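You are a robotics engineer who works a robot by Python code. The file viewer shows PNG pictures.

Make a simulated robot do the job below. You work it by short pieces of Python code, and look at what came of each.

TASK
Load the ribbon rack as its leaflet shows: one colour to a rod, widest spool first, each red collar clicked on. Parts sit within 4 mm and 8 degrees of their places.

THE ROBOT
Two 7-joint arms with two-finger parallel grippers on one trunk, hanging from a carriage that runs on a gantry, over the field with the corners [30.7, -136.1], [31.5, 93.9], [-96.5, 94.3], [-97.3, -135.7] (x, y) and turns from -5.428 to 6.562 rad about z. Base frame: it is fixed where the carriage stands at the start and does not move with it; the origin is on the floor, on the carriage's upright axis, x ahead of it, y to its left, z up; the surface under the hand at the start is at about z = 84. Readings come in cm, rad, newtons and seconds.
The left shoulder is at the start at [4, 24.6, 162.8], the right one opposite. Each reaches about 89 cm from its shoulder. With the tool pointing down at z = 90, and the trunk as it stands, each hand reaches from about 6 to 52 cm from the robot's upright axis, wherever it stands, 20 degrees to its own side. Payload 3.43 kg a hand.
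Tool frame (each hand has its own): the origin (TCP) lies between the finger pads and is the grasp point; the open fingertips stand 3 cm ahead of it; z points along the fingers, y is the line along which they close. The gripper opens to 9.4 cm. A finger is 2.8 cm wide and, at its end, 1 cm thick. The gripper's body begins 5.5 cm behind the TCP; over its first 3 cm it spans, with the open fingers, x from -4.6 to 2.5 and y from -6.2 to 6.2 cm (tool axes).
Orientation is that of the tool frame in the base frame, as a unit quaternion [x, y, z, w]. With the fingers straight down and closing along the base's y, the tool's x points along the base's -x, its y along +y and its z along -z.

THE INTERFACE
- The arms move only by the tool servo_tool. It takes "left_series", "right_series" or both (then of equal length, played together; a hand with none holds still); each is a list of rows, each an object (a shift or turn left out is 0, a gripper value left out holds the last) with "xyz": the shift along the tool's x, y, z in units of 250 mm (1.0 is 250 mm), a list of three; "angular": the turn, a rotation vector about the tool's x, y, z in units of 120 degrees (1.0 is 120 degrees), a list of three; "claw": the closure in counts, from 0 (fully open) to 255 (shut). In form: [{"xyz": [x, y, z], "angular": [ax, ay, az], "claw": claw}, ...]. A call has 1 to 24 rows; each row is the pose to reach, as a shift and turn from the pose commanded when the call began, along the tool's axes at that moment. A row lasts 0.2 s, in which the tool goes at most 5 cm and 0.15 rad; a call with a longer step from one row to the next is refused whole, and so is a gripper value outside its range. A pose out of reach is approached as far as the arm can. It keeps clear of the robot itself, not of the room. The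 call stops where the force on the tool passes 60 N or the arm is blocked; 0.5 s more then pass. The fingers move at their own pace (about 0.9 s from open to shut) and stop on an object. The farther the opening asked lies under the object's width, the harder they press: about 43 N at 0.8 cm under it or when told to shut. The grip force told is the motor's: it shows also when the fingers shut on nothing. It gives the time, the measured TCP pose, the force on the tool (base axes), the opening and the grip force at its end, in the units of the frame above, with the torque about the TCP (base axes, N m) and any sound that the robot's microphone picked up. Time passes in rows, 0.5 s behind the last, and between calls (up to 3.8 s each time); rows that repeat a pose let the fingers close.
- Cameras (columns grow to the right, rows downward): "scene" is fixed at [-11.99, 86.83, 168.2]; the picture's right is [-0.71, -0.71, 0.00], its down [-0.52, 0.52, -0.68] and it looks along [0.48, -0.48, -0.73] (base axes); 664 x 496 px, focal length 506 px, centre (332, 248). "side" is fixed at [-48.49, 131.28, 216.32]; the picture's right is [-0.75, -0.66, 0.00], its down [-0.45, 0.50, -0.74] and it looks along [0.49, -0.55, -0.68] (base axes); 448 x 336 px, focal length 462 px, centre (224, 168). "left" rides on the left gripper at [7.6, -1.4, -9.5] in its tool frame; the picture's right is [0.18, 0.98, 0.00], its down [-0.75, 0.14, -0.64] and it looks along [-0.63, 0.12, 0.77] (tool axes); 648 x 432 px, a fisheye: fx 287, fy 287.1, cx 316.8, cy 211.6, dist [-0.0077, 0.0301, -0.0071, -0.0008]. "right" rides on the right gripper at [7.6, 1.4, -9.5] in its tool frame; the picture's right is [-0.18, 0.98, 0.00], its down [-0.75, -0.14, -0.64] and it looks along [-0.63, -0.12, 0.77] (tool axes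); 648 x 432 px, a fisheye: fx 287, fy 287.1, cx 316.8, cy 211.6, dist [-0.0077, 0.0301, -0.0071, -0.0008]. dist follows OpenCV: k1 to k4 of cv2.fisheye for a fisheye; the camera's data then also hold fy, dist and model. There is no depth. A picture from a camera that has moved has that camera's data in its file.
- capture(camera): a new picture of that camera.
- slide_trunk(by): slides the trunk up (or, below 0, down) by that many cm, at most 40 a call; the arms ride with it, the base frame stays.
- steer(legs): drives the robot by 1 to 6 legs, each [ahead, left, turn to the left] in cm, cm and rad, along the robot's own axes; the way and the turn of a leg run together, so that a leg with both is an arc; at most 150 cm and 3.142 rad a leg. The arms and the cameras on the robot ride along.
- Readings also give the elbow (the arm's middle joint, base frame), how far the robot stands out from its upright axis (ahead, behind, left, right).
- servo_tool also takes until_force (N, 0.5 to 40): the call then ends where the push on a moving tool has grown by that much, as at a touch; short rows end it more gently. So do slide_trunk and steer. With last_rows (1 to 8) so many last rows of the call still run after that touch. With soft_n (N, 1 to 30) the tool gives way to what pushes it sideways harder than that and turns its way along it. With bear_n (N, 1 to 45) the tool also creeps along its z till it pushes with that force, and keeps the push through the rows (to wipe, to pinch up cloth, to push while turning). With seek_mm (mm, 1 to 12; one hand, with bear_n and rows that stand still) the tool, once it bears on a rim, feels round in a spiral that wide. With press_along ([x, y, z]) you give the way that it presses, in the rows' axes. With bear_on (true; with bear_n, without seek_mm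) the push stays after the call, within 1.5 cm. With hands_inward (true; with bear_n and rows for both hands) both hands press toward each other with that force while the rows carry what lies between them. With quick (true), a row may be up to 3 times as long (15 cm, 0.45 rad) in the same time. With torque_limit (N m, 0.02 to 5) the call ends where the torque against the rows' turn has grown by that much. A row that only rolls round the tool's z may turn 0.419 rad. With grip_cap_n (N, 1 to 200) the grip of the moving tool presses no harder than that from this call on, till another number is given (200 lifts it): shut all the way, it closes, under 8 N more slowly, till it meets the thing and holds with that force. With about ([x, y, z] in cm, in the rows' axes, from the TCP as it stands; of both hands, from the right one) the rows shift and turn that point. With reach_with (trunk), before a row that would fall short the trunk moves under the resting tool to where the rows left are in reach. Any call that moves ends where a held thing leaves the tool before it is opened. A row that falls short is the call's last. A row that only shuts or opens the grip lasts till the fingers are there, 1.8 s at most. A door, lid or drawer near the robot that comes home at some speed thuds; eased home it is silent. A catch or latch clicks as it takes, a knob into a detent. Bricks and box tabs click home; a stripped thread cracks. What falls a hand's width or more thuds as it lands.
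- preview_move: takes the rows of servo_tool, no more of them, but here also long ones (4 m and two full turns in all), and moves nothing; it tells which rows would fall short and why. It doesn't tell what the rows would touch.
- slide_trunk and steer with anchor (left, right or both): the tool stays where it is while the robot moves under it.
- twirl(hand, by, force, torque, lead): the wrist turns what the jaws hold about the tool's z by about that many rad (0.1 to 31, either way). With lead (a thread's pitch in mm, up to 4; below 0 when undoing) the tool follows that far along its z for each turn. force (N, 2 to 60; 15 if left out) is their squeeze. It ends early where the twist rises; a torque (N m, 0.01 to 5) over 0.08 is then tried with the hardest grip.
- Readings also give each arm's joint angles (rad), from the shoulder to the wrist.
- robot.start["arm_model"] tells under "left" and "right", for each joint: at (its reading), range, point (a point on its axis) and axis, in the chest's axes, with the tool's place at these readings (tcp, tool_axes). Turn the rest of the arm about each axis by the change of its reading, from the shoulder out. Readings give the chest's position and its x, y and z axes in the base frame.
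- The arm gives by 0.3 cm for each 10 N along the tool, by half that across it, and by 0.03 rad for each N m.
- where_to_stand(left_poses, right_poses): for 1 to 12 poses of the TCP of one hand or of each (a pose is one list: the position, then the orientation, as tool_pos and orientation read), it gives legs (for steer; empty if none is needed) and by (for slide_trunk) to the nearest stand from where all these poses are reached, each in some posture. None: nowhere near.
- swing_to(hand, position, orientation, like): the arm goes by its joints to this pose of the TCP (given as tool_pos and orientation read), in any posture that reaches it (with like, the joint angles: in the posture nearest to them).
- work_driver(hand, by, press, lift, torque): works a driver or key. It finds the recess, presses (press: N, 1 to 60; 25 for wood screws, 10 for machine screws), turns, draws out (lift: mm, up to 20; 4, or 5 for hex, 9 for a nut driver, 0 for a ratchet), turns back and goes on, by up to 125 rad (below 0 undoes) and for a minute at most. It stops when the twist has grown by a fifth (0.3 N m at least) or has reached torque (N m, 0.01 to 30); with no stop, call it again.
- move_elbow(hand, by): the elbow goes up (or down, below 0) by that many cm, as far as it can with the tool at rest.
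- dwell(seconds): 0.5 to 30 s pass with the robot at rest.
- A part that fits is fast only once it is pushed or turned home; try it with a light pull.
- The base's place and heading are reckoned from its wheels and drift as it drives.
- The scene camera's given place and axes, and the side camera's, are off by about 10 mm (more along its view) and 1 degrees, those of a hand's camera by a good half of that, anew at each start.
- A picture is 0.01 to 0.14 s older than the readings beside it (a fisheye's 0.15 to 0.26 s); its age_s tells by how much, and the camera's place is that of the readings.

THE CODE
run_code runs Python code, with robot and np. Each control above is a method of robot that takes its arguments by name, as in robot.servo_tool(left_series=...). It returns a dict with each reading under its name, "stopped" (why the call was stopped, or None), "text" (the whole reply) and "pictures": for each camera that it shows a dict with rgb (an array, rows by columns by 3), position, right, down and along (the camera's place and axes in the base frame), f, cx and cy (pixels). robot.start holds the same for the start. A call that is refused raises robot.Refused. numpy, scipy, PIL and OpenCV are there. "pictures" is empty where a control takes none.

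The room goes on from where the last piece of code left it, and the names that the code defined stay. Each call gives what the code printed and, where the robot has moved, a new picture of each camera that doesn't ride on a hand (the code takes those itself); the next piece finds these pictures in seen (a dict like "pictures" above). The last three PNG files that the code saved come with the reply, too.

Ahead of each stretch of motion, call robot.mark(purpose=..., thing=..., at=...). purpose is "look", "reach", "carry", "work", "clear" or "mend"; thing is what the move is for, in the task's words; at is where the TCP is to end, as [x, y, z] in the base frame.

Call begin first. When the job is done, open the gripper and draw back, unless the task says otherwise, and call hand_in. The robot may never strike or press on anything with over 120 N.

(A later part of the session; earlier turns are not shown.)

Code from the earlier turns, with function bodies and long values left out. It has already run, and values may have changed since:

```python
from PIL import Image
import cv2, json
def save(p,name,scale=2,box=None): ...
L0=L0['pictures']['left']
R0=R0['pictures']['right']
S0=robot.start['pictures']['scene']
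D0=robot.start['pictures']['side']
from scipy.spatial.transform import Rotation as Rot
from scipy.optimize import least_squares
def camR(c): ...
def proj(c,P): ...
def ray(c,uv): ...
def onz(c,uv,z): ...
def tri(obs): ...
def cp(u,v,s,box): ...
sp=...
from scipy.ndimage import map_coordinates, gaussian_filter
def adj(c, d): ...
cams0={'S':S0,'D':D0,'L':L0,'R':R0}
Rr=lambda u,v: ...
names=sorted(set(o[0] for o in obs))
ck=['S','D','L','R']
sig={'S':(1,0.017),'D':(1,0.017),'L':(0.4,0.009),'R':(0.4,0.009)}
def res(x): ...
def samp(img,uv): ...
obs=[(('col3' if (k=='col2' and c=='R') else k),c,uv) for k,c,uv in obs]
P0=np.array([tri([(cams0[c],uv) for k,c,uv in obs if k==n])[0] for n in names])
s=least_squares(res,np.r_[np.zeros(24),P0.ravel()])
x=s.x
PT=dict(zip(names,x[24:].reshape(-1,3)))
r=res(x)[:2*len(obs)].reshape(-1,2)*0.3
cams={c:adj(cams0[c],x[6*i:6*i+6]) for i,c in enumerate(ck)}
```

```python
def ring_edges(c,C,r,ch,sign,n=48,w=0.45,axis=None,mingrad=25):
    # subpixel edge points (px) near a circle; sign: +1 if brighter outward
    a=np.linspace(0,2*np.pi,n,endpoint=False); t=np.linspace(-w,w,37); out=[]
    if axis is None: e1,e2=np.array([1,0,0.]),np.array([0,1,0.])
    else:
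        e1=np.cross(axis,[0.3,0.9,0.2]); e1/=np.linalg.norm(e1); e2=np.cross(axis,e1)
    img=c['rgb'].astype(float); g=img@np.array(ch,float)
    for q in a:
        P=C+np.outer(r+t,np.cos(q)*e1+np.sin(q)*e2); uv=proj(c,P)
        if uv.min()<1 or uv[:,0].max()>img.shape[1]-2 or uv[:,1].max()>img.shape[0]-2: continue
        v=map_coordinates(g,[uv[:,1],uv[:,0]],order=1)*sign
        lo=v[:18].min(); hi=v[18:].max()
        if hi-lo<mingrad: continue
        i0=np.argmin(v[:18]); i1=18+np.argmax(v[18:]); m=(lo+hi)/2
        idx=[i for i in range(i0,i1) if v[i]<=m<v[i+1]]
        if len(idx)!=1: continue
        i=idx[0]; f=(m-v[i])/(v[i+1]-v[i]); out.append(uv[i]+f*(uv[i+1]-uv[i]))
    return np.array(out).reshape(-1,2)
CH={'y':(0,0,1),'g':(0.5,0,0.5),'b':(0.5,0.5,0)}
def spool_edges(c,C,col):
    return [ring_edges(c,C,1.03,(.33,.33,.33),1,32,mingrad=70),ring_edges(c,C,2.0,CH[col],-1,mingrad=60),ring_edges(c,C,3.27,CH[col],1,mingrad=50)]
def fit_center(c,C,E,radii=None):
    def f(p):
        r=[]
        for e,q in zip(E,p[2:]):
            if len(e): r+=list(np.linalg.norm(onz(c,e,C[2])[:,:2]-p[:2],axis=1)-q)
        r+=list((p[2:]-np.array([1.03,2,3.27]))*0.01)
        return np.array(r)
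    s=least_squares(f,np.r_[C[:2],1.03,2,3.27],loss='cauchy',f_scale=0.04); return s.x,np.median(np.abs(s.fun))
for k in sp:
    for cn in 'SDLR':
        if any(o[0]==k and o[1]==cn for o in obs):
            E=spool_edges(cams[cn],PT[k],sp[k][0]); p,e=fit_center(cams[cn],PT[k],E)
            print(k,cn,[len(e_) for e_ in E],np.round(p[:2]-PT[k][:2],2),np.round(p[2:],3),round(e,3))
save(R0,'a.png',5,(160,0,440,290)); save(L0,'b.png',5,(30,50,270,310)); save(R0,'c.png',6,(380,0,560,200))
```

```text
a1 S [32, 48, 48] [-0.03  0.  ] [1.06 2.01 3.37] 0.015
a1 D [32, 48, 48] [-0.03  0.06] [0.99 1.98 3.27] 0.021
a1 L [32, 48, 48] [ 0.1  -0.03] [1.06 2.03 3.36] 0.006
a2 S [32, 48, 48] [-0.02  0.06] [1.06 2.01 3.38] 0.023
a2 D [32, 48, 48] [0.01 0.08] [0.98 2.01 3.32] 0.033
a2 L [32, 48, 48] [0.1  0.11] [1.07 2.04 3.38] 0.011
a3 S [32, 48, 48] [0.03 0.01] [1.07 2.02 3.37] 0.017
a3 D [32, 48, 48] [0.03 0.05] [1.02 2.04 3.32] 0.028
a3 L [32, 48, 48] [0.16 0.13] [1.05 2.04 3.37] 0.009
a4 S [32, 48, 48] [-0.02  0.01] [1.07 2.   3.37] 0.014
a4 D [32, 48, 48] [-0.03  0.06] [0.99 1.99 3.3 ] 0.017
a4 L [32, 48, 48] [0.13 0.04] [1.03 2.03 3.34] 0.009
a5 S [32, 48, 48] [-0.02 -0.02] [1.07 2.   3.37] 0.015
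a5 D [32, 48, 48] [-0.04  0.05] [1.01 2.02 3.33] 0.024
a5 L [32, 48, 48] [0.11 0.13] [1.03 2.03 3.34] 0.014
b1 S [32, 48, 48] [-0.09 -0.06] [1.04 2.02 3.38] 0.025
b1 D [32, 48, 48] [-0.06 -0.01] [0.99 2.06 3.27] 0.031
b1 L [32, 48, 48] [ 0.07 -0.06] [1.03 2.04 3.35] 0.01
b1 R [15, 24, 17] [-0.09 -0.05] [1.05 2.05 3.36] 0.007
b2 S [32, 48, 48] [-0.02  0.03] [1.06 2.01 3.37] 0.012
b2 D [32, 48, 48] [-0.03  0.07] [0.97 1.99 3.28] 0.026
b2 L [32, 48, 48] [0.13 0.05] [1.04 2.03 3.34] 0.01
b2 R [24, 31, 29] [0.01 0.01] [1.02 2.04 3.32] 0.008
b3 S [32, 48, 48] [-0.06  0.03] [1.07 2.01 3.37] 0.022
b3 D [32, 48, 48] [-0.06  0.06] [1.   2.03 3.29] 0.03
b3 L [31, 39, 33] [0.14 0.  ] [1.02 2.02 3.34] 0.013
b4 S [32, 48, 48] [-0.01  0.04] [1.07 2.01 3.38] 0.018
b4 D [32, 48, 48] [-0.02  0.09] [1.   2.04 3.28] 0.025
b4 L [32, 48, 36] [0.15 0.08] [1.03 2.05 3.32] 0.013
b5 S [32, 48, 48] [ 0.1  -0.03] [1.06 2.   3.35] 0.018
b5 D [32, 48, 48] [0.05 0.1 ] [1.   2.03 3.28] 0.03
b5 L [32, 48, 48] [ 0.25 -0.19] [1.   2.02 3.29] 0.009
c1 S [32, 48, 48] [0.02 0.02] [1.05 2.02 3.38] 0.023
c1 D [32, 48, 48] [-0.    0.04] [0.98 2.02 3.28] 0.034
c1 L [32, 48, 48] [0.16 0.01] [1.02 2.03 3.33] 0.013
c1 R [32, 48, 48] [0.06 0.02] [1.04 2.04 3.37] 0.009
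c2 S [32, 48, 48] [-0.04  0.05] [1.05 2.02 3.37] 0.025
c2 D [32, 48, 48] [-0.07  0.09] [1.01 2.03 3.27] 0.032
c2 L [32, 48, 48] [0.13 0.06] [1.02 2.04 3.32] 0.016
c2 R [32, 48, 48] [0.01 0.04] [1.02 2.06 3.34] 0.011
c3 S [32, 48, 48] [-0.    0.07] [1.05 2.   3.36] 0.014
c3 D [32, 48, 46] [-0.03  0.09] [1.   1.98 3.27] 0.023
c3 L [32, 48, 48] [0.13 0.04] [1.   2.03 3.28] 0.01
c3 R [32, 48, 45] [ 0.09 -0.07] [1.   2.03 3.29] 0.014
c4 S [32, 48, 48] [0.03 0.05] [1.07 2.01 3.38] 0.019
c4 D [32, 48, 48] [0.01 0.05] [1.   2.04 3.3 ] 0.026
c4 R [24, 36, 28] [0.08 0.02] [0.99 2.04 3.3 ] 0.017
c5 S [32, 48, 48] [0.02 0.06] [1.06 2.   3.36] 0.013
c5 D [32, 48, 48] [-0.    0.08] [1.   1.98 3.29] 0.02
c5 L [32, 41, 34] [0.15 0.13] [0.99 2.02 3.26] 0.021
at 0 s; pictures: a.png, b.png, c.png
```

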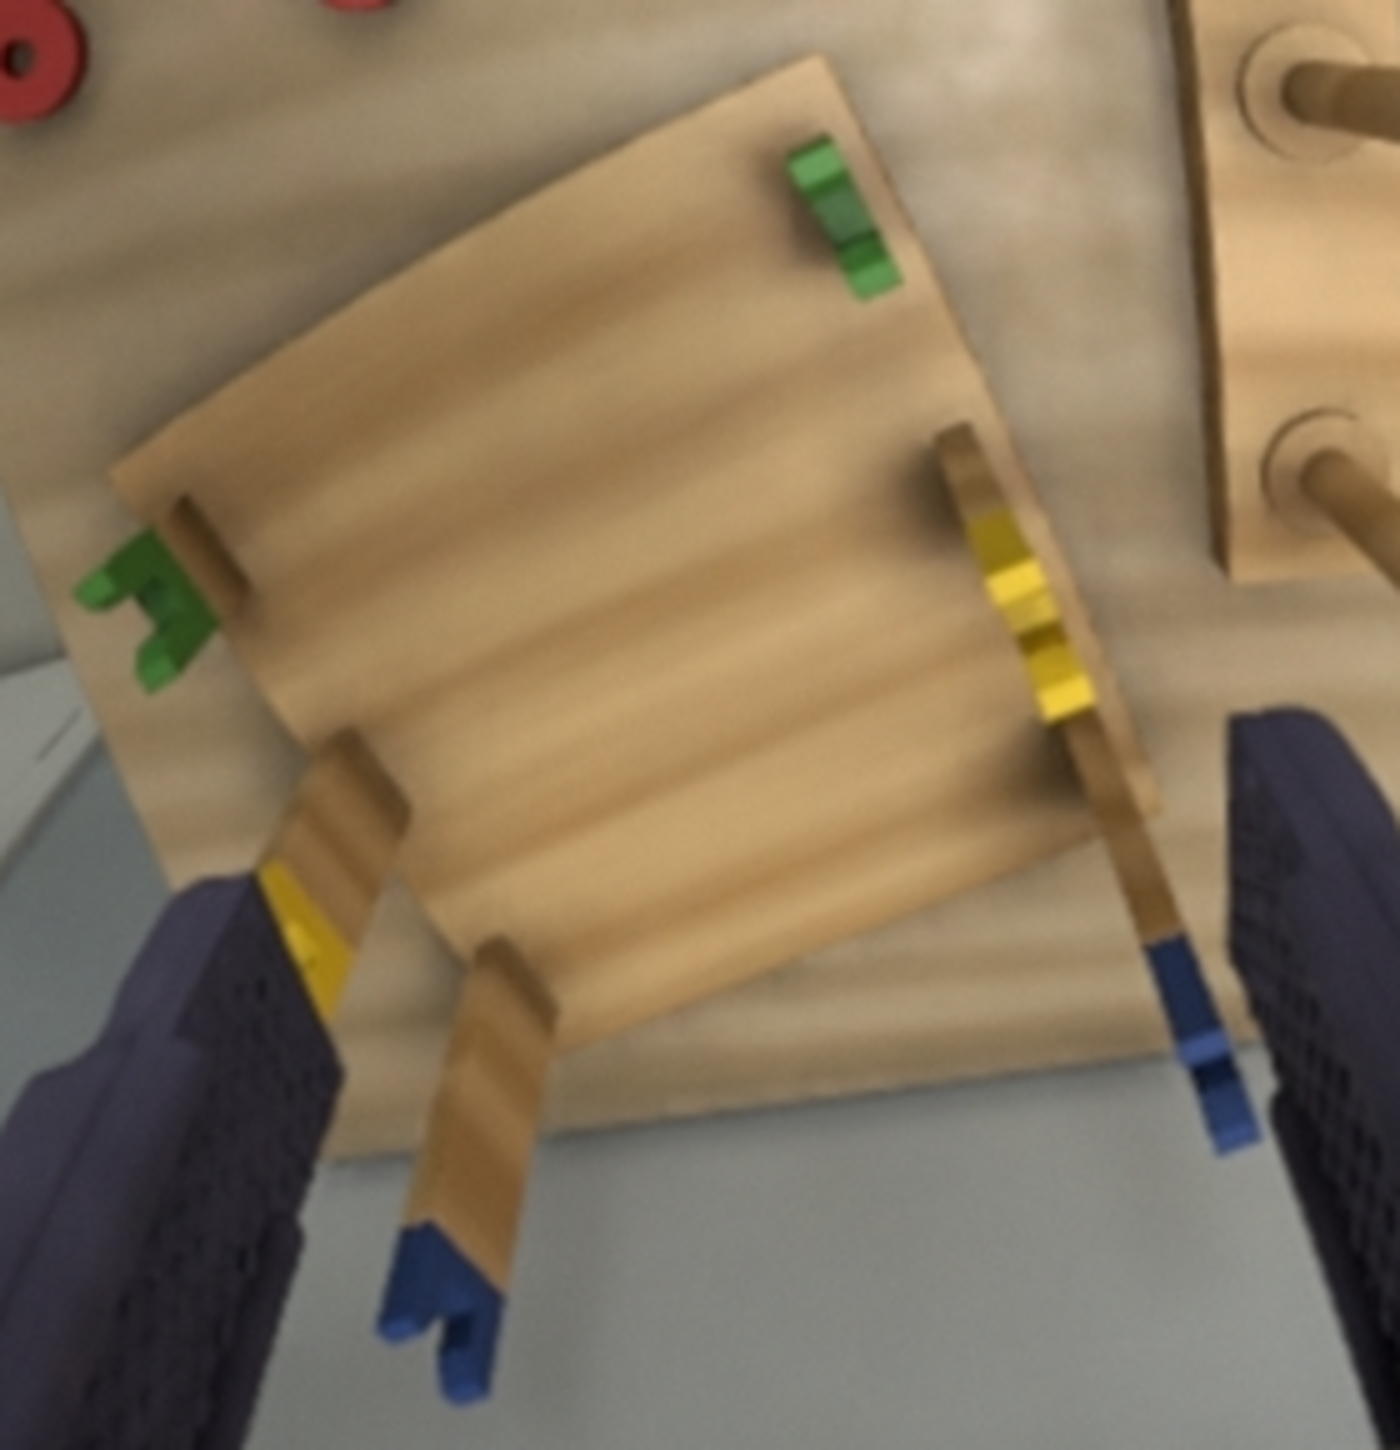

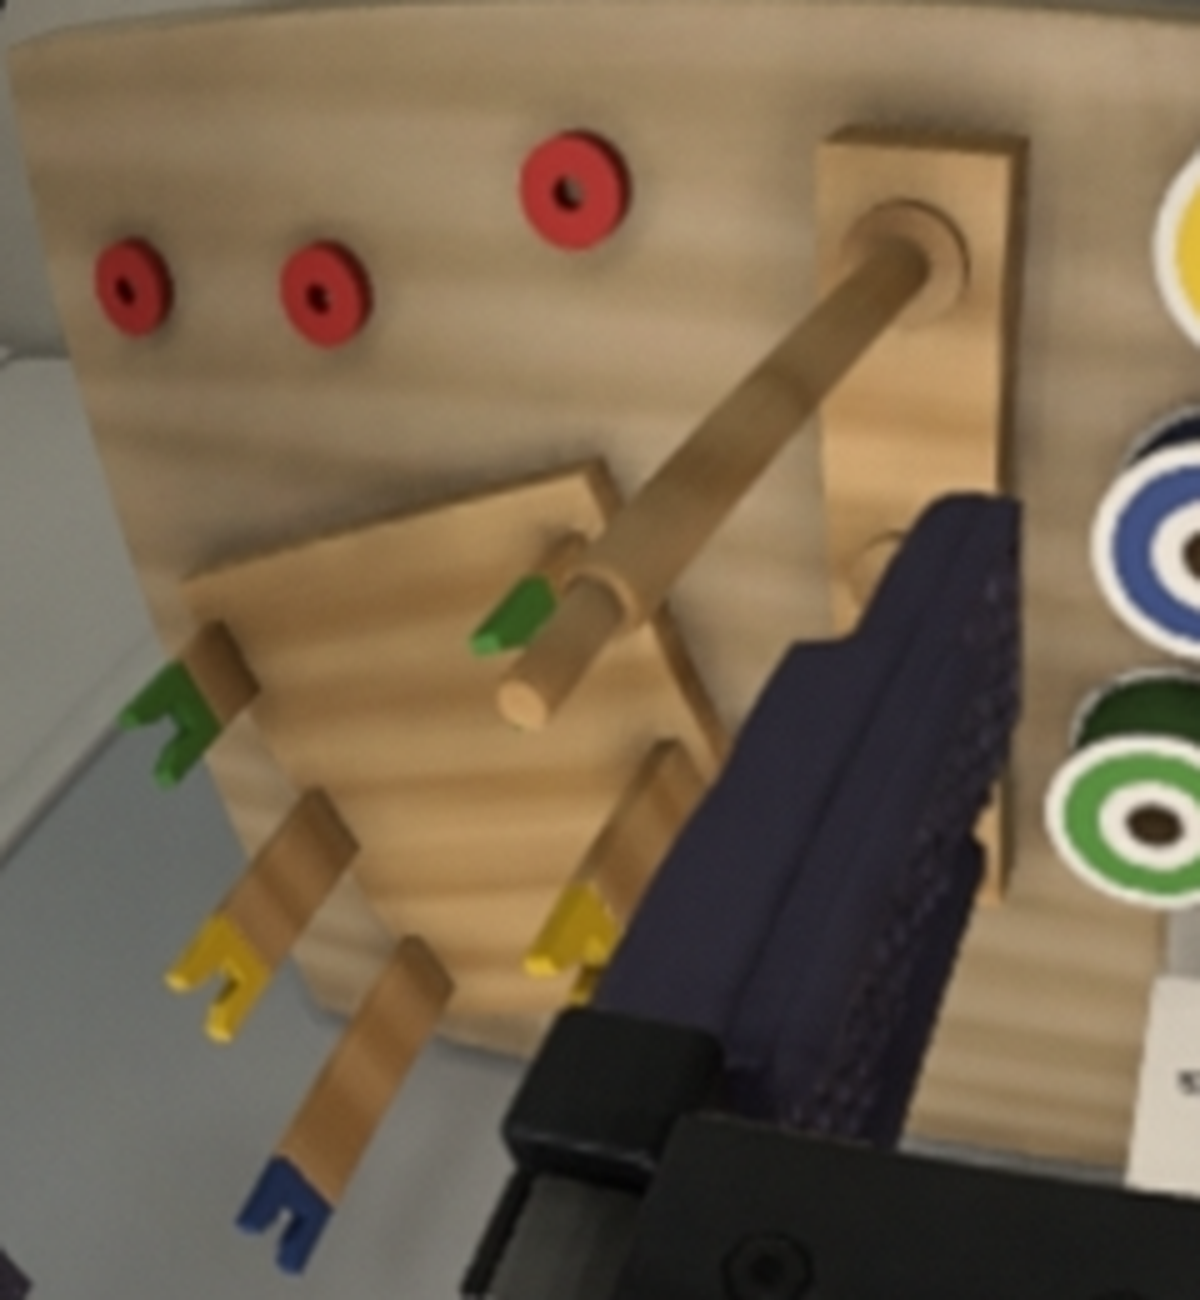

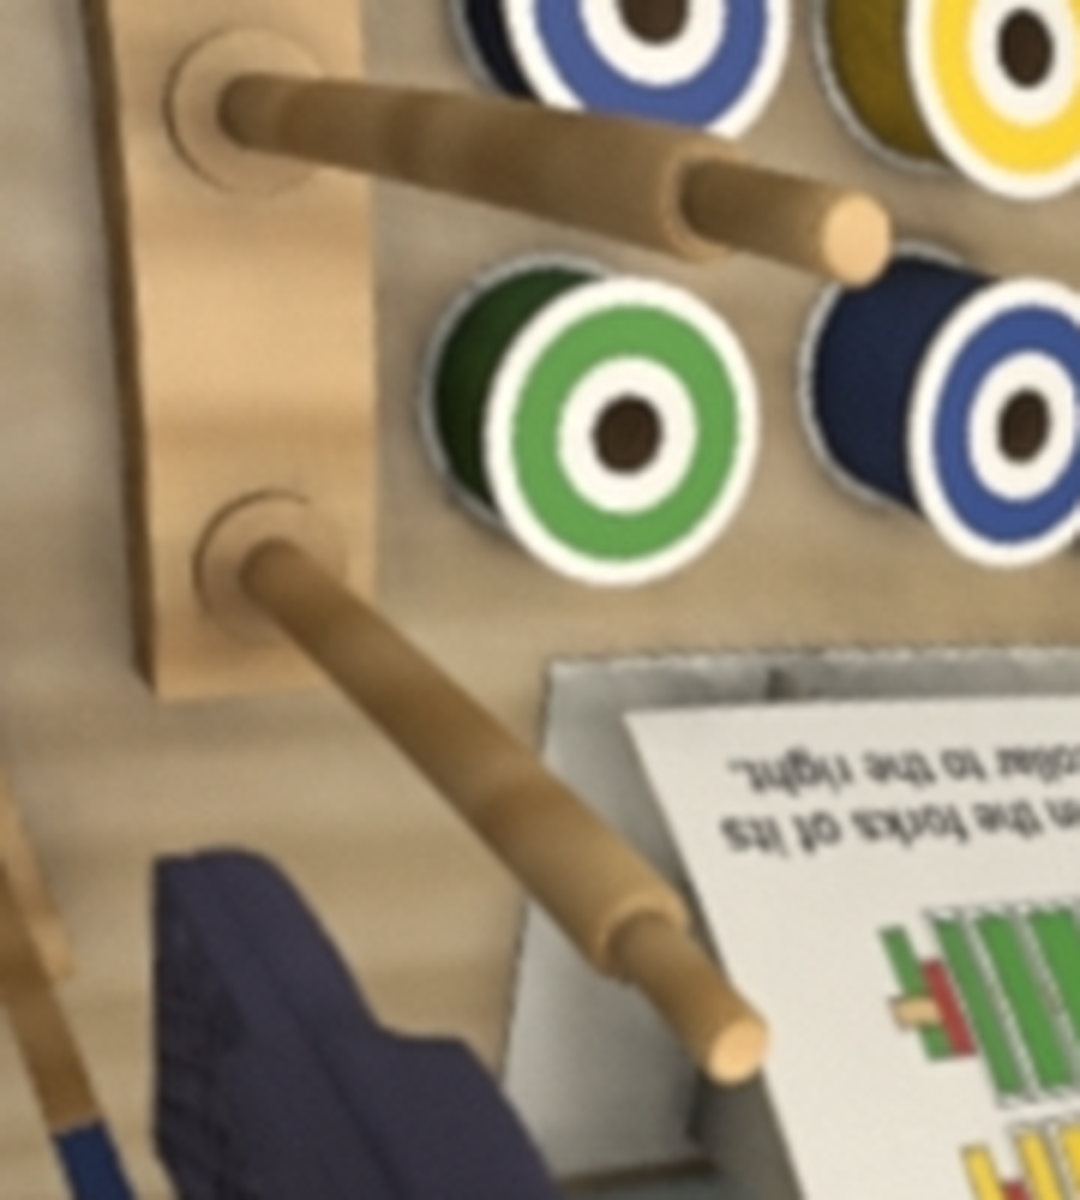

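```python
def ringobs(c,C,col,nmin=20):
    E=spool_edges(c,C,col)
    if min(len(E[1]),len(E[2]))<nmin: return None
    p,e=fit_center(c,C,E); E=spool_edges(c,np.r_[p[:2],C[2]],col); p,e=fit_center(c,np.r_[p[:2],C[2]],E)
    Q=np.r_[p[:2],C[2]]; rm=(p[3]+p[4])/2
    return dict(uv=proj(c,Q)[0],ang=rm/np.linalg.norm(Q-c['position']),n=len(E[1])+len(E[2]),e=e,Q=Q,rm=rm)
obs2=[]
for k,c,uv in obs:
    if k in sp:
        o=ringobs(cams[c],PT[k],sp[k][0],15); obs2.append((k,c,o['uv'],0.1 if o['n']>90 else 0.25))
    else: obs2.append((k,c,uv,0.4))
def res(x):
    cs={c:adj(cams0[c],x[6*i:6*i+6]) for i,c in enumerate(ck)}; P=x[24:].reshape(-1,3); r=[]
    for k,c,uv,sg in obs2: r+=list((proj(cs[c],P[names.index(k)])[0]-uv)/sg)
    for i,c in enumerate(ck): r+=list(x[6*i:6*i+3]/sig[c][0])+list(x[6*i+3:6*i+6]/sig[c][1])
    return np.array(r)
s=least_squares(res,x); x=s.x
print(np.round(x[:24].reshape(4,6)*[1,1,1,57.3,57.3,57.3],2)); PT=dict(zip(names,x[24:].reshape(-1,3))); print(s.fun[:2*len(obs2)].std())
cams={c:adj(cams0[c],x[6*i:6*i+6]) for i,c in enumerate(ck)}
for col in 'gyb':
    for k in sorted([k for k in sp if sp[k][0]==col],key=lambda k:-PT[k][2]): print(col,k,PT[k])
for n in names:
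    if n not in sp: print(n,PT[n])
S,D,L,R=[cams[c] for c in 'SDLR']
Sb=lambda u,v:(S,cp(u,v,5,(310,50))); Dc=lambda u,v:(D,cp(u,v,5,(100,70))); Ra=lambda u,v:(R,cp(u,v,5,(160,0))); Lb=lambda u,v:(L,cp(u,v,5,(30,50))); Rc=lambda u,v:(R,cp(u,v,6,(380,0))); Sl=lambda u,v:(S,cp(u,v,4,(60,50)))
L2=lambda u,v:(L,cp(u,v,2,(0,0))); R2=lambda u,v:(R,cp(u,v,2,(0,0)))
for n,o in {'flange1':[Sb(571,962),Lb(906,260)],'flange2':[Sb(377,842),Rc(257,110)],'flange3':[Sb(200,730),Rc(272,570)],
 'shoulder3':[Sb(209,400),Rc(643,930)],'shoulder2':[Sb(405,512),Rc(712,200)],
 'stand FL':[Sb(584,1042),Lb(1015,152)],'stand FR':[Sb(668,978),Lb(818,148)],'stand BR':[Sb(165,690),Rc(160,697)],
 'table corner':[Sb(1167,672),Lb(8,48),Dc(1170,378)],
 'rack FL':[Lb(588,472),Ra(818,57)],'rack FR':[Lb(183,580),Ra(110,472)],'rack BL':[Sb(106,597),Ra(1160,812)],
 'blueR front tip':[Sb(403,110),Lb(246,1220),Ra(398,1330)],'blueR back tip':[Sb(350,100),Lb(290,1268),Ra(465,1393)],
 'blueL back tip':[Sb(161,294),Ra(1237,1140)],'yelL back tip':[Sb(335,443),Ra(1067,705)],'yelL front tip':[Sb(393,460),Ra(1014,580),Lb(541,964)],
 'grnL front tip':[Sb(563,607),Ra(815,165),Lb(483,645)],'grnR front':[Ra(92,595),Lb(130,718)],'grnR back':[Ra(157,682),Lb(166,778)],
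 'leaf BR':[Sl(998,608),R2(969,237),L2(522,491)],'leaf TR':[Sl(792,116),R2(1082,627)],'leafstand R':[Sl(998,660),R2(943,220),L2(528,465)],'leaf TL':[Sl(52,452),(D,np.array([86,142.]))],'leaf BL':[Sl(386,1004),Dc(120,718)]}.items(): print(n,*tri(o))
print('t1',onz(L,Lb(522,703)[1],PT['t2'][2]))
```

```text
[[ 0.21  0.11  0.24 -0.39 -0.86 -0.37]
 [ 0.69  0.04 -0.01 -0.75 -0.21 -0.2 ]
 [-0.64 -0.28  0.35 -0.16 -0.31 -0.65]
 [ 0.5   0.26 -0.38  0.16 -0.02  0.63]]
0.21137260999170074
g b3 [38.5  47.83 89.89]
g c1 [49.33 25.59 88.66]
g a5 [28.71 69.97 87.76]
g c4 [49.13 59.2  86.93]
g a2 [28.26 37.89 86.15]
y a4 [28.53 57.89 89.91]
y b2 [38.47 37.85 88.67]
y c5 [49.38 71.62 87.79]
y a1 [28.44 27.89 86.84]
y c3 [50.43 48.13 86.21]
b c2 [48.46 37.8  89.89]
b b5 [38.55 67.84 88.76]
b b1 [38.51 26.79 87.65]
b a3 [28.5  47.89 86.88]
b b4 [38.53 57.84 86.23]
col1 [28.67  3.83 85.43]
col2 [32.26 -7.05 86.33]
col3 [ 32.53 -19.38  85.06]
t2 [ 41.34  16.31 109.5 ]
t3 [ 52.88  16.23 109.53]
flange1 [29.69 16.6  87.65] [array([0.3, 0.2]), array([0.1, 0.5])]
flange2 [41.33 16.41 87.34] [array([-0.1, -0. ]), array([-0.1, -0.2])]
flange3 [52.88 16.28 87.28] [array([-0.1, -0.1]), array([-0.1, -0.1])]
shoulder3 [ 52.76  16.34 106.24] [array([0., 0.]), array([0., 0.])]
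shoulder2 [ 41.39  16.5  106.05] [array([0., 0.]), array([0. , 0.1])]
stand FL [26.35 19.74 87.27] [array([0.9, 0.4]), array([0.3, 1.5])]
stand FR [26.67 13.29 86.42] [array([0., 0.]), array([0., 0.])]
stand BR [57.19 13.81 85.6 ] [array([1.2, 0.8]), array([1. , 2.1])]
table corner [ 22.22 -24.35  84.75] [array([-0.2, -0. ]), array([-0.4,  0.1]), array([0. , 0.2])]
rack FL [39.18  3.22 85.49] [array([-0.1, -0.1]), array([0.2, 0.2])]
rack FR [ 46.28 -20.85  85.23] [array([-0.3, -0.2]), array([0.5, 0.2])]
rack BL [64.88 10.77 86.01] [array([-0., -0.]), array([-0., -0.])]
blueR front tip [ 66.63 -13.51 103.62] [array([-0. ,  0.9]), array([0. , 0.9]), array([-0.9,  0. ])]
blueR back tip [ 69.39 -12.33 103.83] [array([-0.1,  0.2]), array([-0.2,  0.1]), array([0., 0.])]
blueL back tip [ 62.9    8.86 104.08] [array([-0.1, -0.1]), array([-0.1, -0.3])]
yelL back tip [53.87  6.13 98.61] [array([-0.2, -0.2]), array([-0.2, -0.5])]
yelL front tip [50.82  5.27 98.46] [array([0.1, 0.6]), array([0.2, 0.3]), array([-0.4,  0.5])]
grnL front tip [41.75  2.58 93.1 ] [array([0.6, 0.5]), array([0.6, 0.6]), array([-0.3,  0.6])]
grnR front [ 48.28 -18.95  92.35] [array([0.4, 0.2]), array([-0.2, -0.2])]
grnR back [ 51.28 -18.    92.47] [array([0.1, 0.1]), array([-0.1, -0. ])]
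leaf BR [56.87 26.03 88.98] [array([ 0.3, -0.1]), array([-0. ,  0.4]), array([ 0.4, -0.2])]
leaf TR [ 71.73  25.99 114.93] [array([-0. , -0.1]), array([-0. , -0.1])]
leafstand R [57.23 25.98 84.64] [array([ 0.1, -0.4]), array([0.7, 1.1]), array([ 0.1, -1.3])]
leaf TL [ 72.24  67.7  114.62] [array([ 0. , -0.3]), array([-0. ,  0.1])]
leaf BL [57.19 67.76 88.79] [array([-0.2, -0.3]), array([0.1, 0.2])]
t1 [[ 29.82  16.4  109.5 ]]
at 0 s; pictures: none, as the robot has not moved
```

```python
AM=robot.start['arm_model']
def rodr(a,t):
    K=np.array([[0,-a[2],a[1]],[a[2],0,-a[0]],[-a[1],a[0],0]]); return np.eye(3)+np.sin(t)*K+(1-np.cos(t))*K@K
ARM={}
for h in ('left','right'):
    m=AM[h]; ax=np.array(m['axis']); ax/=np.linalg.norm(ax,axis=1)[:,None]
    ARM[h]=dict(q0=np.array(m['at']),rng=np.array(m['range']),pt=np.array(m['point']),ax=ax,tcp=np.array(m['tcp']),R=np.array(m['tool_axes']).T)
def fk(h,q):
    m=ARM[h]; Rr_=np.eye(3); t=np.zeros(3); pts=[]; axs=[]
    for i in range(7):
        p=Rr_@m['pt'][i]+t; a=Rr_@m['ax'][i]; pts.append(p); axs.append(a)
        Q=rodr(a,q[i]-m['q0'][i]); Rr_=Q@Rr_; t=Q@(t-p)+p
    return Rr_@m['tcp']+t,Rr_@m['R'],np.array(pts),np.array(axs)
def ik(h,p,Rt,q,iters=80,center=0.3):
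    m=ARM[h]; q=np.array(q,float); lo,hi=m['rng'].T; mid=(lo+hi)/2; half=(hi-lo)/2
    for it in range(iters):
        P,Rc_,pts,axs=fk(h,q); e=np.r_[(p-P)/30,Rot.from_matrix(Rt@Rc_.T).as_rotvec()]
        J=np.vstack([np.cross(axs,P-pts).T/30,axs.T]); Ji=J.T@np.linalg.inv(J@J.T+1e-3*np.eye(6))
        u=(q-mid)/half; g=-center*u**5*(it<iters-12)
        dq=Ji@e+(np.eye(7)-Ji@J)@g; n=np.abs(dq).max(); dq*=min(1,0.3/max(n,1e-9)); q=np.clip(q+dq,lo,hi)
        if n<2e-4: break
    P,Rc_,pts,axs=fk(h,q); err=np.linalg.norm(p-P)+30*np.linalg.norm(Rot.from_matrix(Rt@Rc_.T).as_rotvec())
    return q,err,np.minimum(q-lo,hi-q).min(),pts
def ori(az,tilt):
    # az: azimuth (deg) toward which the fingers lean; tilt from straight down (deg); camera on the trailing (lower) side
    R0=np.array([[-1,0,0],[0,1,0],[0,0,-1.]])
    return Rot.from_euler('z',az,degrees=True).as_matrix()@Rot.from_euler('y',-tilt,degrees=True).as_matrix()@R0
print(ori(0,45))
def tochest(st,p,Rt):
    Rz=Rot.from_euler('z',st[2],degrees=True).as_matrix(); return Rz.T@(np.array(p)-np.array([st[0],st[1],st[3]])),Rz.T@Rt
rods=[np.array([29.8,16.4]),np.array([41.34,16.31]),np.array([52.88,16.23])]
import time
for st in [(0,0,0,140),(0,0,0,130),(5,10,0,135),(5,20,0,135),(8,15,0,140),(0,20,-15,135)]:
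    print('stand',st)
    out=[]
    for r_ in rods:
        for z,az,t in ((93,-60,45),(116,-60,45),(110,-60,0)):
            q,err,mg,pts=ik('left',*tochest(st,np.r_[r_,z],ori(az,t)),ARM['left']['q0']); out.append('%.1f/%.2f'%(err,mg))
    print('  rods',out); out=[]
    for k,t in (('a4',45),('b3',45),('c2',45),('c1',45),('b5',45),('c5',0),('c5',45),('a5',0),('a1',0)):
        best=[]
        for az in (-60,-30,0,30):
            q,err,mg,pts=ik('left',*tochest(st,PT[k]+[0,0,1],ori(az,t)),ARM['left']['q0']); best.append('%.2f'%mg if err<0.2 else '-')
        out.append(k+':'+','.join(best))
    print('  ',out)
print(robot.start['left_tool_pos'],robot.start['left_orientation'],robot.start['right_tool_pos'],robot.start['right_orientation'])
```

```text
[[-0.71  0.    0.71]
 [ 0.    1.    0.  ]
 [-0.71  0.   -0.71]]
stand (0, 0, 0, 140)
  rods ['6.8/0.00', '13.0/0.00', '19.1/0.00', '6.2/0.00', '10.1/0.00', '15.9/0.00', '21.1/0.00', '3.9/0.00', '8.5/0.00']
   ['a4:-,0.05,0.32,0.11', 'b3:-,0.18,0.05,0.60', 'c2:0.16,0.02,0.72,0.75', 'c1:-,0.70,0.73,0.54', 'b5:-,0.39,0.58,0.37', 'c5:-,-,-,-', 'c5:-,-,0.57,0.60', 'a5:0.43,0.40,0.41,0.42', 'a1:0.37,0.37,0.36,0.36']
stand (0, 0, 0, 130)
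  rods ['0.9/0.00', '25.6/0.00', '44.2/0.00', '0.0/0.02', '24.6/0.00', '35.3/0.00', '2.0/0.00', '12.4/0.00', '21.1/0.00']
   ['a4:-,-,0.13,0.15', 'b3:-,0.01,-,0.34', 'c2:-,0.01,0.52,0.50', 'c1:0.00,-,0.47,0.53', 'b5:-,0.10,0.37,0.32', 'c5:0.41,0.50,0.50,0.45', 'c5:-,0.41,0.65,0.50', 'a5:0.12,0.14,0.14,0.14', 'a1:0.08,0.08,0.08,0.08']
stand (5, 10, 0, 135)
  rods ['17.3/0.00', '30.0/0.00', '30.7/0.00', '13.3/0.00', '4.5/0.00', '26.0/0.00', '20.3/0.00', '3.3/0.00', '16.8/0.00']
   ['a4:-,-,0.14,0.26', 'b3:-,-,-,0.28', 'c2:-,-,0.42,0.38', 'c1:-,0.52,0.52,0.38', 'b5:-,0.05,0.28,0.09', 'c5:0.32,0.31,0.31,0.32', 'c5:0.30,0.29,0.37,0.37', 'a5:0.16,0.17,0.17,0.16', 'a1:0.24,0.24,0.24,0.24']
stand (5, 20, 0, 135)
  rods ['0.0/0.27', '11.9/0.00', '27.7/0.00', '0.0/0.50', '0.0/0.10', '21.0/0.00', '0.0/0.61', '0.0/0.10', '12.4/0.00']
   ['a4:-,-,0.06,0.15', 'b3:-,-,0.23,0.30', 'c2:-,-,0.44,0.38', 'c1:-,0.57,0.44,0.27', 'b5:-,0.05,0.05,0.41', 'c5:0.23,0.23,0.23,0.22', 'c5:0.02,0.25,0.08,0.66', 'a5:0.17,0.15,0.15,0.15', 'a1:0.23,0.23,0.23,0.23']
stand (8, 15, 0, 140)
  rods ['41.0/0.00', '22.6/0.00', '18.9/0.00', '37.4/0.00', '0.0/0.01', '16.3/0.00', '0.0/0.63', '0.0/0.11', '10.5/0.00']
   ['a4:-,-,0.14,0.18', 'b3:-,-,0.36,0.40', 'c2:-,-,0.50,0.37', 'c1:-,0.60,0.67,0.36', 'b5:-,0.10,0.24,0.43', 'c5:0.37,0.37,0.37,0.37', 'c5:0.16,0.32,0.27,0.56', 'a5:0.26,0.30,0.29,0.28', 'a1:0.37,0.37,0.37,0.38']
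stand (0, 20, -15, 135)
  rods ['0.0/0.22', '17.8/0.00', '29.6/0.00', '33.4/0.00', '0.0/0.06', '22.8/0.00', '0.0/0.53', '0.0/0.07', '14.2/0.00']
   ['a4:-,-,0.15,0.08', 'b3:-,-,0.22,0.27', 'c2:-,-,0.40,0.39', 'c1:-,0.52,0.45,0.26', 'b5:-,0.03,0.29,-', 'c5:0.23,0.23,0.23,0.22', 'c5:0.01,0.23,0.33,0.42', 'a5:0.16,0.15,0.15,0.14', 'a1:0.25,0.24,0.24,0.24']
[23.13, 31.7, 117.04] [-0.001, 1.0, 0.0, -0.001] [46.35, 0.57, 118.82] [0.0, 1.0, -0.001, 0.0]
at 0 s; pictures: none, as the robot has not moved
```

```python
def ik(h,p,Rt,q,iters=120,w=0.02):
    # damped Newton with a barrier that keeps the joints off their limits
    m=ARM[h]; lo,hi=m['rng'].T; q=np.clip(np.array(q,float),lo+0.02,hi-0.02)
    for it in range(iters):
        P,Rc_,pts,axs=fk(h,q); e=np.r_[(p-P)/30,Rot.from_matrix(Rt@Rc_.T).as_rotvec()]
        J=np.vstack([np.cross(axs,P-pts).T/30,axs.T]); mu=1e-3 if it<15 else (1e-4 if it<30 else 1e-5)
        g=mu*(1/(q-lo)-1/(hi-q)); H=mu*(1/(q-lo)**2+1/(hi-q)**2)
        dq=np.linalg.solve(J.T@J+np.diag(H)+mu*3*np.eye(7),J.T@e+g); n=np.abs(dq).max(); a=min(1,0.3/max(n,1e-9))
        room=np.where(dq>0,hi-q,q-lo); a=min(a,(0.7*room/np.maximum(np.abs(dq),1e-9)).min()); q=q+a*dq
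        if n<2e-3 and it>31: break
    P,Rc_,pts,axs=fk(h,q); err=np.linalg.norm(p-P)+30*np.linalg.norm(Rot.from_matrix(Rt@Rc_.T).as_rotvec())
    return q,err,np.minimum(q-lo,hi-q).min(),pts
SEED={'left':np.array([0.2,0.5,0,1.5,0,-0.8,0]),'right':np.array([0.2,0.5,0,1.5,0,-0.8,0])}
def mg(h,st,p,Rt,full=False):
    q,err,m_,pts=ik(h,*tochest(st,p,Rt),SEED[h],50)
    if full: return q,err,m_,pts
    return '%.2f'%m_ if err<0.3 else ' -- '
t0=time.time()
for st in [(0,0,0,150),(0,0,0,140),(0,20,0,150),(0,20,0,140),(8,20,0,150),(8,20,0,142),(5,30,-15,145)]:
    print('stand',st)
    for az in (-60,-75):
      print('  rods',az,[' '.join(mg('left',st,np.r_[r_,z],ori(az,t)) for z,t in ((93,45),(114,45),(110,0))) for r_ in rods])
    print('  ',[k+':'+' '.join(mg('left',st,PT[k]+[0,0,1],ori(az,t)) for az in (-45,0,45)) for k,t in (('a4',45),('b3',45),('c2',45),('b5',45),('c5',0),('c5',45),('a1',0))])
print(time.time()-t0)
```

```text
stand (0, 0, 0, 150)
  rods -60 ['0.69 0.07  -- ', '0.93 0.36  -- ', '0.93 0.71 0.08']
  rods -75 ['0.75 0.15  -- ', '0.91 0.46  -- ', '0.82 0.64 0.08']
   ['a4:0.97 0.48 0.55', 'b3:1.14 0.90 0.88', 'c2:1.05 1.07 0.85', 'b5: --  0.73 0.96', 'c5: --   --   -- ', 'c5: --   --   -- ', 'a1:0.58 0.55 0.44']
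stand (0, 0, 0, 140)
  rods -60 ['0.36  --   -- ', '0.62 0.20  -- ', '0.84 0.59  -- ']
  rods -75 ['0.43  --   -- ', '0.72 0.31  -- ', '0.73 0.55  -- ']
   ['a4:0.43 0.43 0.49', 'b3:0.97 0.52 0.62', 'c2:1.01 0.74 0.73', 'b5:0.51 0.70 0.82', 'c5: --   --   -- ', 'c5: --  0.57 0.98', 'a1:0.38 0.38 0.37']
stand (0, 20, 0, 150)
  rods -60 ['0.79 0.21  -- ', '0.81 0.48 0.05', '0.65 0.71 0.14']
  rods -75 ['0.84 0.26  -- ', '0.82 0.56 0.05', '0.61 0.68 0.14']
   ['a4:0.91 0.75 0.56', 'b3:0.93 0.81 0.40', 'c2:1.09 0.87 0.63', 'b5:1.09 0.90 0.89', 'c5:0.60 0.65 0.69', 'c5:0.31 1.02 0.92', 'a1:0.59 0.56 0.53']
stand (0, 20, 0, 140)
  rods -60 ['0.48 0.03  -- ', '0.73 0.33  -- ', '0.79 0.59  -- ']
  rods -75 ['0.53 0.08  -- ', '0.81 0.41  -- ', '0.77 0.60  -- ']
   ['a4:0.34 0.26 0.41', 'b3:0.60 0.47 0.28', 'c2:0.79 0.69 0.15', 'b5:1.00 0.52 0.66', 'c5:0.43 0.42 0.42', 'c5:0.93 1.06 0.99', 'a1:0.34 0.34 0.34']
stand (8, 20, 0, 150)
  rods -60 ['0.69 0.08  -- ', '0.85 0.28  -- ', '0.77 0.59 0.08']
  rods -75 ['0.71 0.11  -- ', '0.91 0.34  -- ', '0.77 0.67 0.08']
   ['a4:0.85 0.67 0.44', 'b3:0.79 0.71 0.41', 'c2:0.91 0.87 0.26', 'b5:1.01 0.79 0.68', 'c5:0.53 0.67 0.59', 'c5:0.79 0.96 0.96', 'a1:0.67 0.66 0.66']
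stand (8, 20, 0, 142)
  rods -60 ['0.43  --   -- ', '0.60 0.15  -- ', '0.87 0.46  -- ']
  rods -75 ['0.45  --   -- ', '0.66 0.20  -- ', '0.84 0.55  -- ']
   ['a4:0.24 0.18 0.31', 'b3:0.52 0.43 0.33', 'c2:0.64 0.59 0.17', 'b5:0.61 0.39 0.50', 'c5:0.43 0.40 0.40', 'c5:1.11 0.89 0.84', 'a1:0.45 0.45 0.45']
stand (5, 30, -15, 145)
  rods -60 ['0.65 0.12  -- ', '0.77 0.23  -- ', '0.81 0.56  -- ']
  rods -75 ['0.64 0.13  -- ', '0.81 0.33  -- ', '0.84 0.63  -- ']
   ['a4:0.18 0.38 0.31', 'b3:0.52 0.52 0.20', 'c2:0.67 0.59 0.08', 'b5:0.30 0.26 0.46', 'c5:0.58 0.40 0.40', 'c5:0.96 0.46 0.70', 'a1:0.49 0.49 0.49']
7.4778008460998535
at 0 s; pictures: none, as the robot has not moved
```

```python
def boxpts(x,y,z,st=0.5):
    g=[np.linspace(a,b,max(2,int(np.ceil((b-a)/st))+1)) for a,b in (x,y,z)]
    P=np.array(np.meshgrid(*g,indexing='ij')).reshape(3,-1).T
    return P[(np.isin(P[:,0],x))|(np.isin(P[:,1],y))|(np.isin(P[:,2],z))]
def gripper(h,w):
    parts={}
    f=[]
    for s_ in (1,-1):
        f.append(boxpts((-1.4,1.4),(w/2,w/2+1.0),(0.6,3.0))*[1,s_,1]); f.append(boxpts((-1.45,1.45),(w/2,w/2+1.55),(-5.5,0.6))*[1,s_,1])
    parts['fing']=np.vstack(f)
    parts['body']=np.vstack([boxpts((-4.6,2.5),(-6.2,6.2),(-8.5,-5.5),1),boxpts((-4.6,3.0),(-5,5),(-13.5,-8.5),1),boxpts((-4.5,4.5),(-5,5),(-23.5,-13.5),1.5)])
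    sg=-1 if h=='left' else 1
    Rc_=np.array([[-0.185*sg,0.983,0],[-0.753,-0.1416*sg,-0.642],[-0.631,-0.119*sg,0.766]]).T
    parts['cam']=boxpts((-1.6,1.6),(-1.6,1.6),(-3.0,0.2),0.8)@Rc_.T+[7.6,1.4*sg,-9.5]
    return parts
def overlay(c,Ps,name,scale=4,box=None,colors=((255,0,0),(0,255,0),(0,200,255),(255,0,255),(255,255,0))):
    im=Image.fromarray(c['rgb']); box=box or (0,0,im.width,im.height); im=im.crop(box); im=np.array(im.resize((int(im.width*scale),int(im.height*scale)),Image.LANCZOS))
    for i,P in enumerate(Ps):
        for u,v in (proj(c,P)-np.array(box[:2])+0.5)*scale:
            if np.isfinite(u) and abs(u)<1e4 and abs(v)<1e4: cv2.circle(im,(int(u),int(v)),1,colors[i%len(colors)],-1)
    Image.fromarray(im).save(name)
G=gripper('left',9.4); R0_=ori(0,0); p=np.array([23.06,31.7,117.0])
overlay(S,[G[k]@R0_.T+p for k in G],'a.png',6,(370,20,560,230))
save(D0,'b.png',5,(230,0,448,220))
```

```text
at 0 s; pictures: a.png, b.png
```

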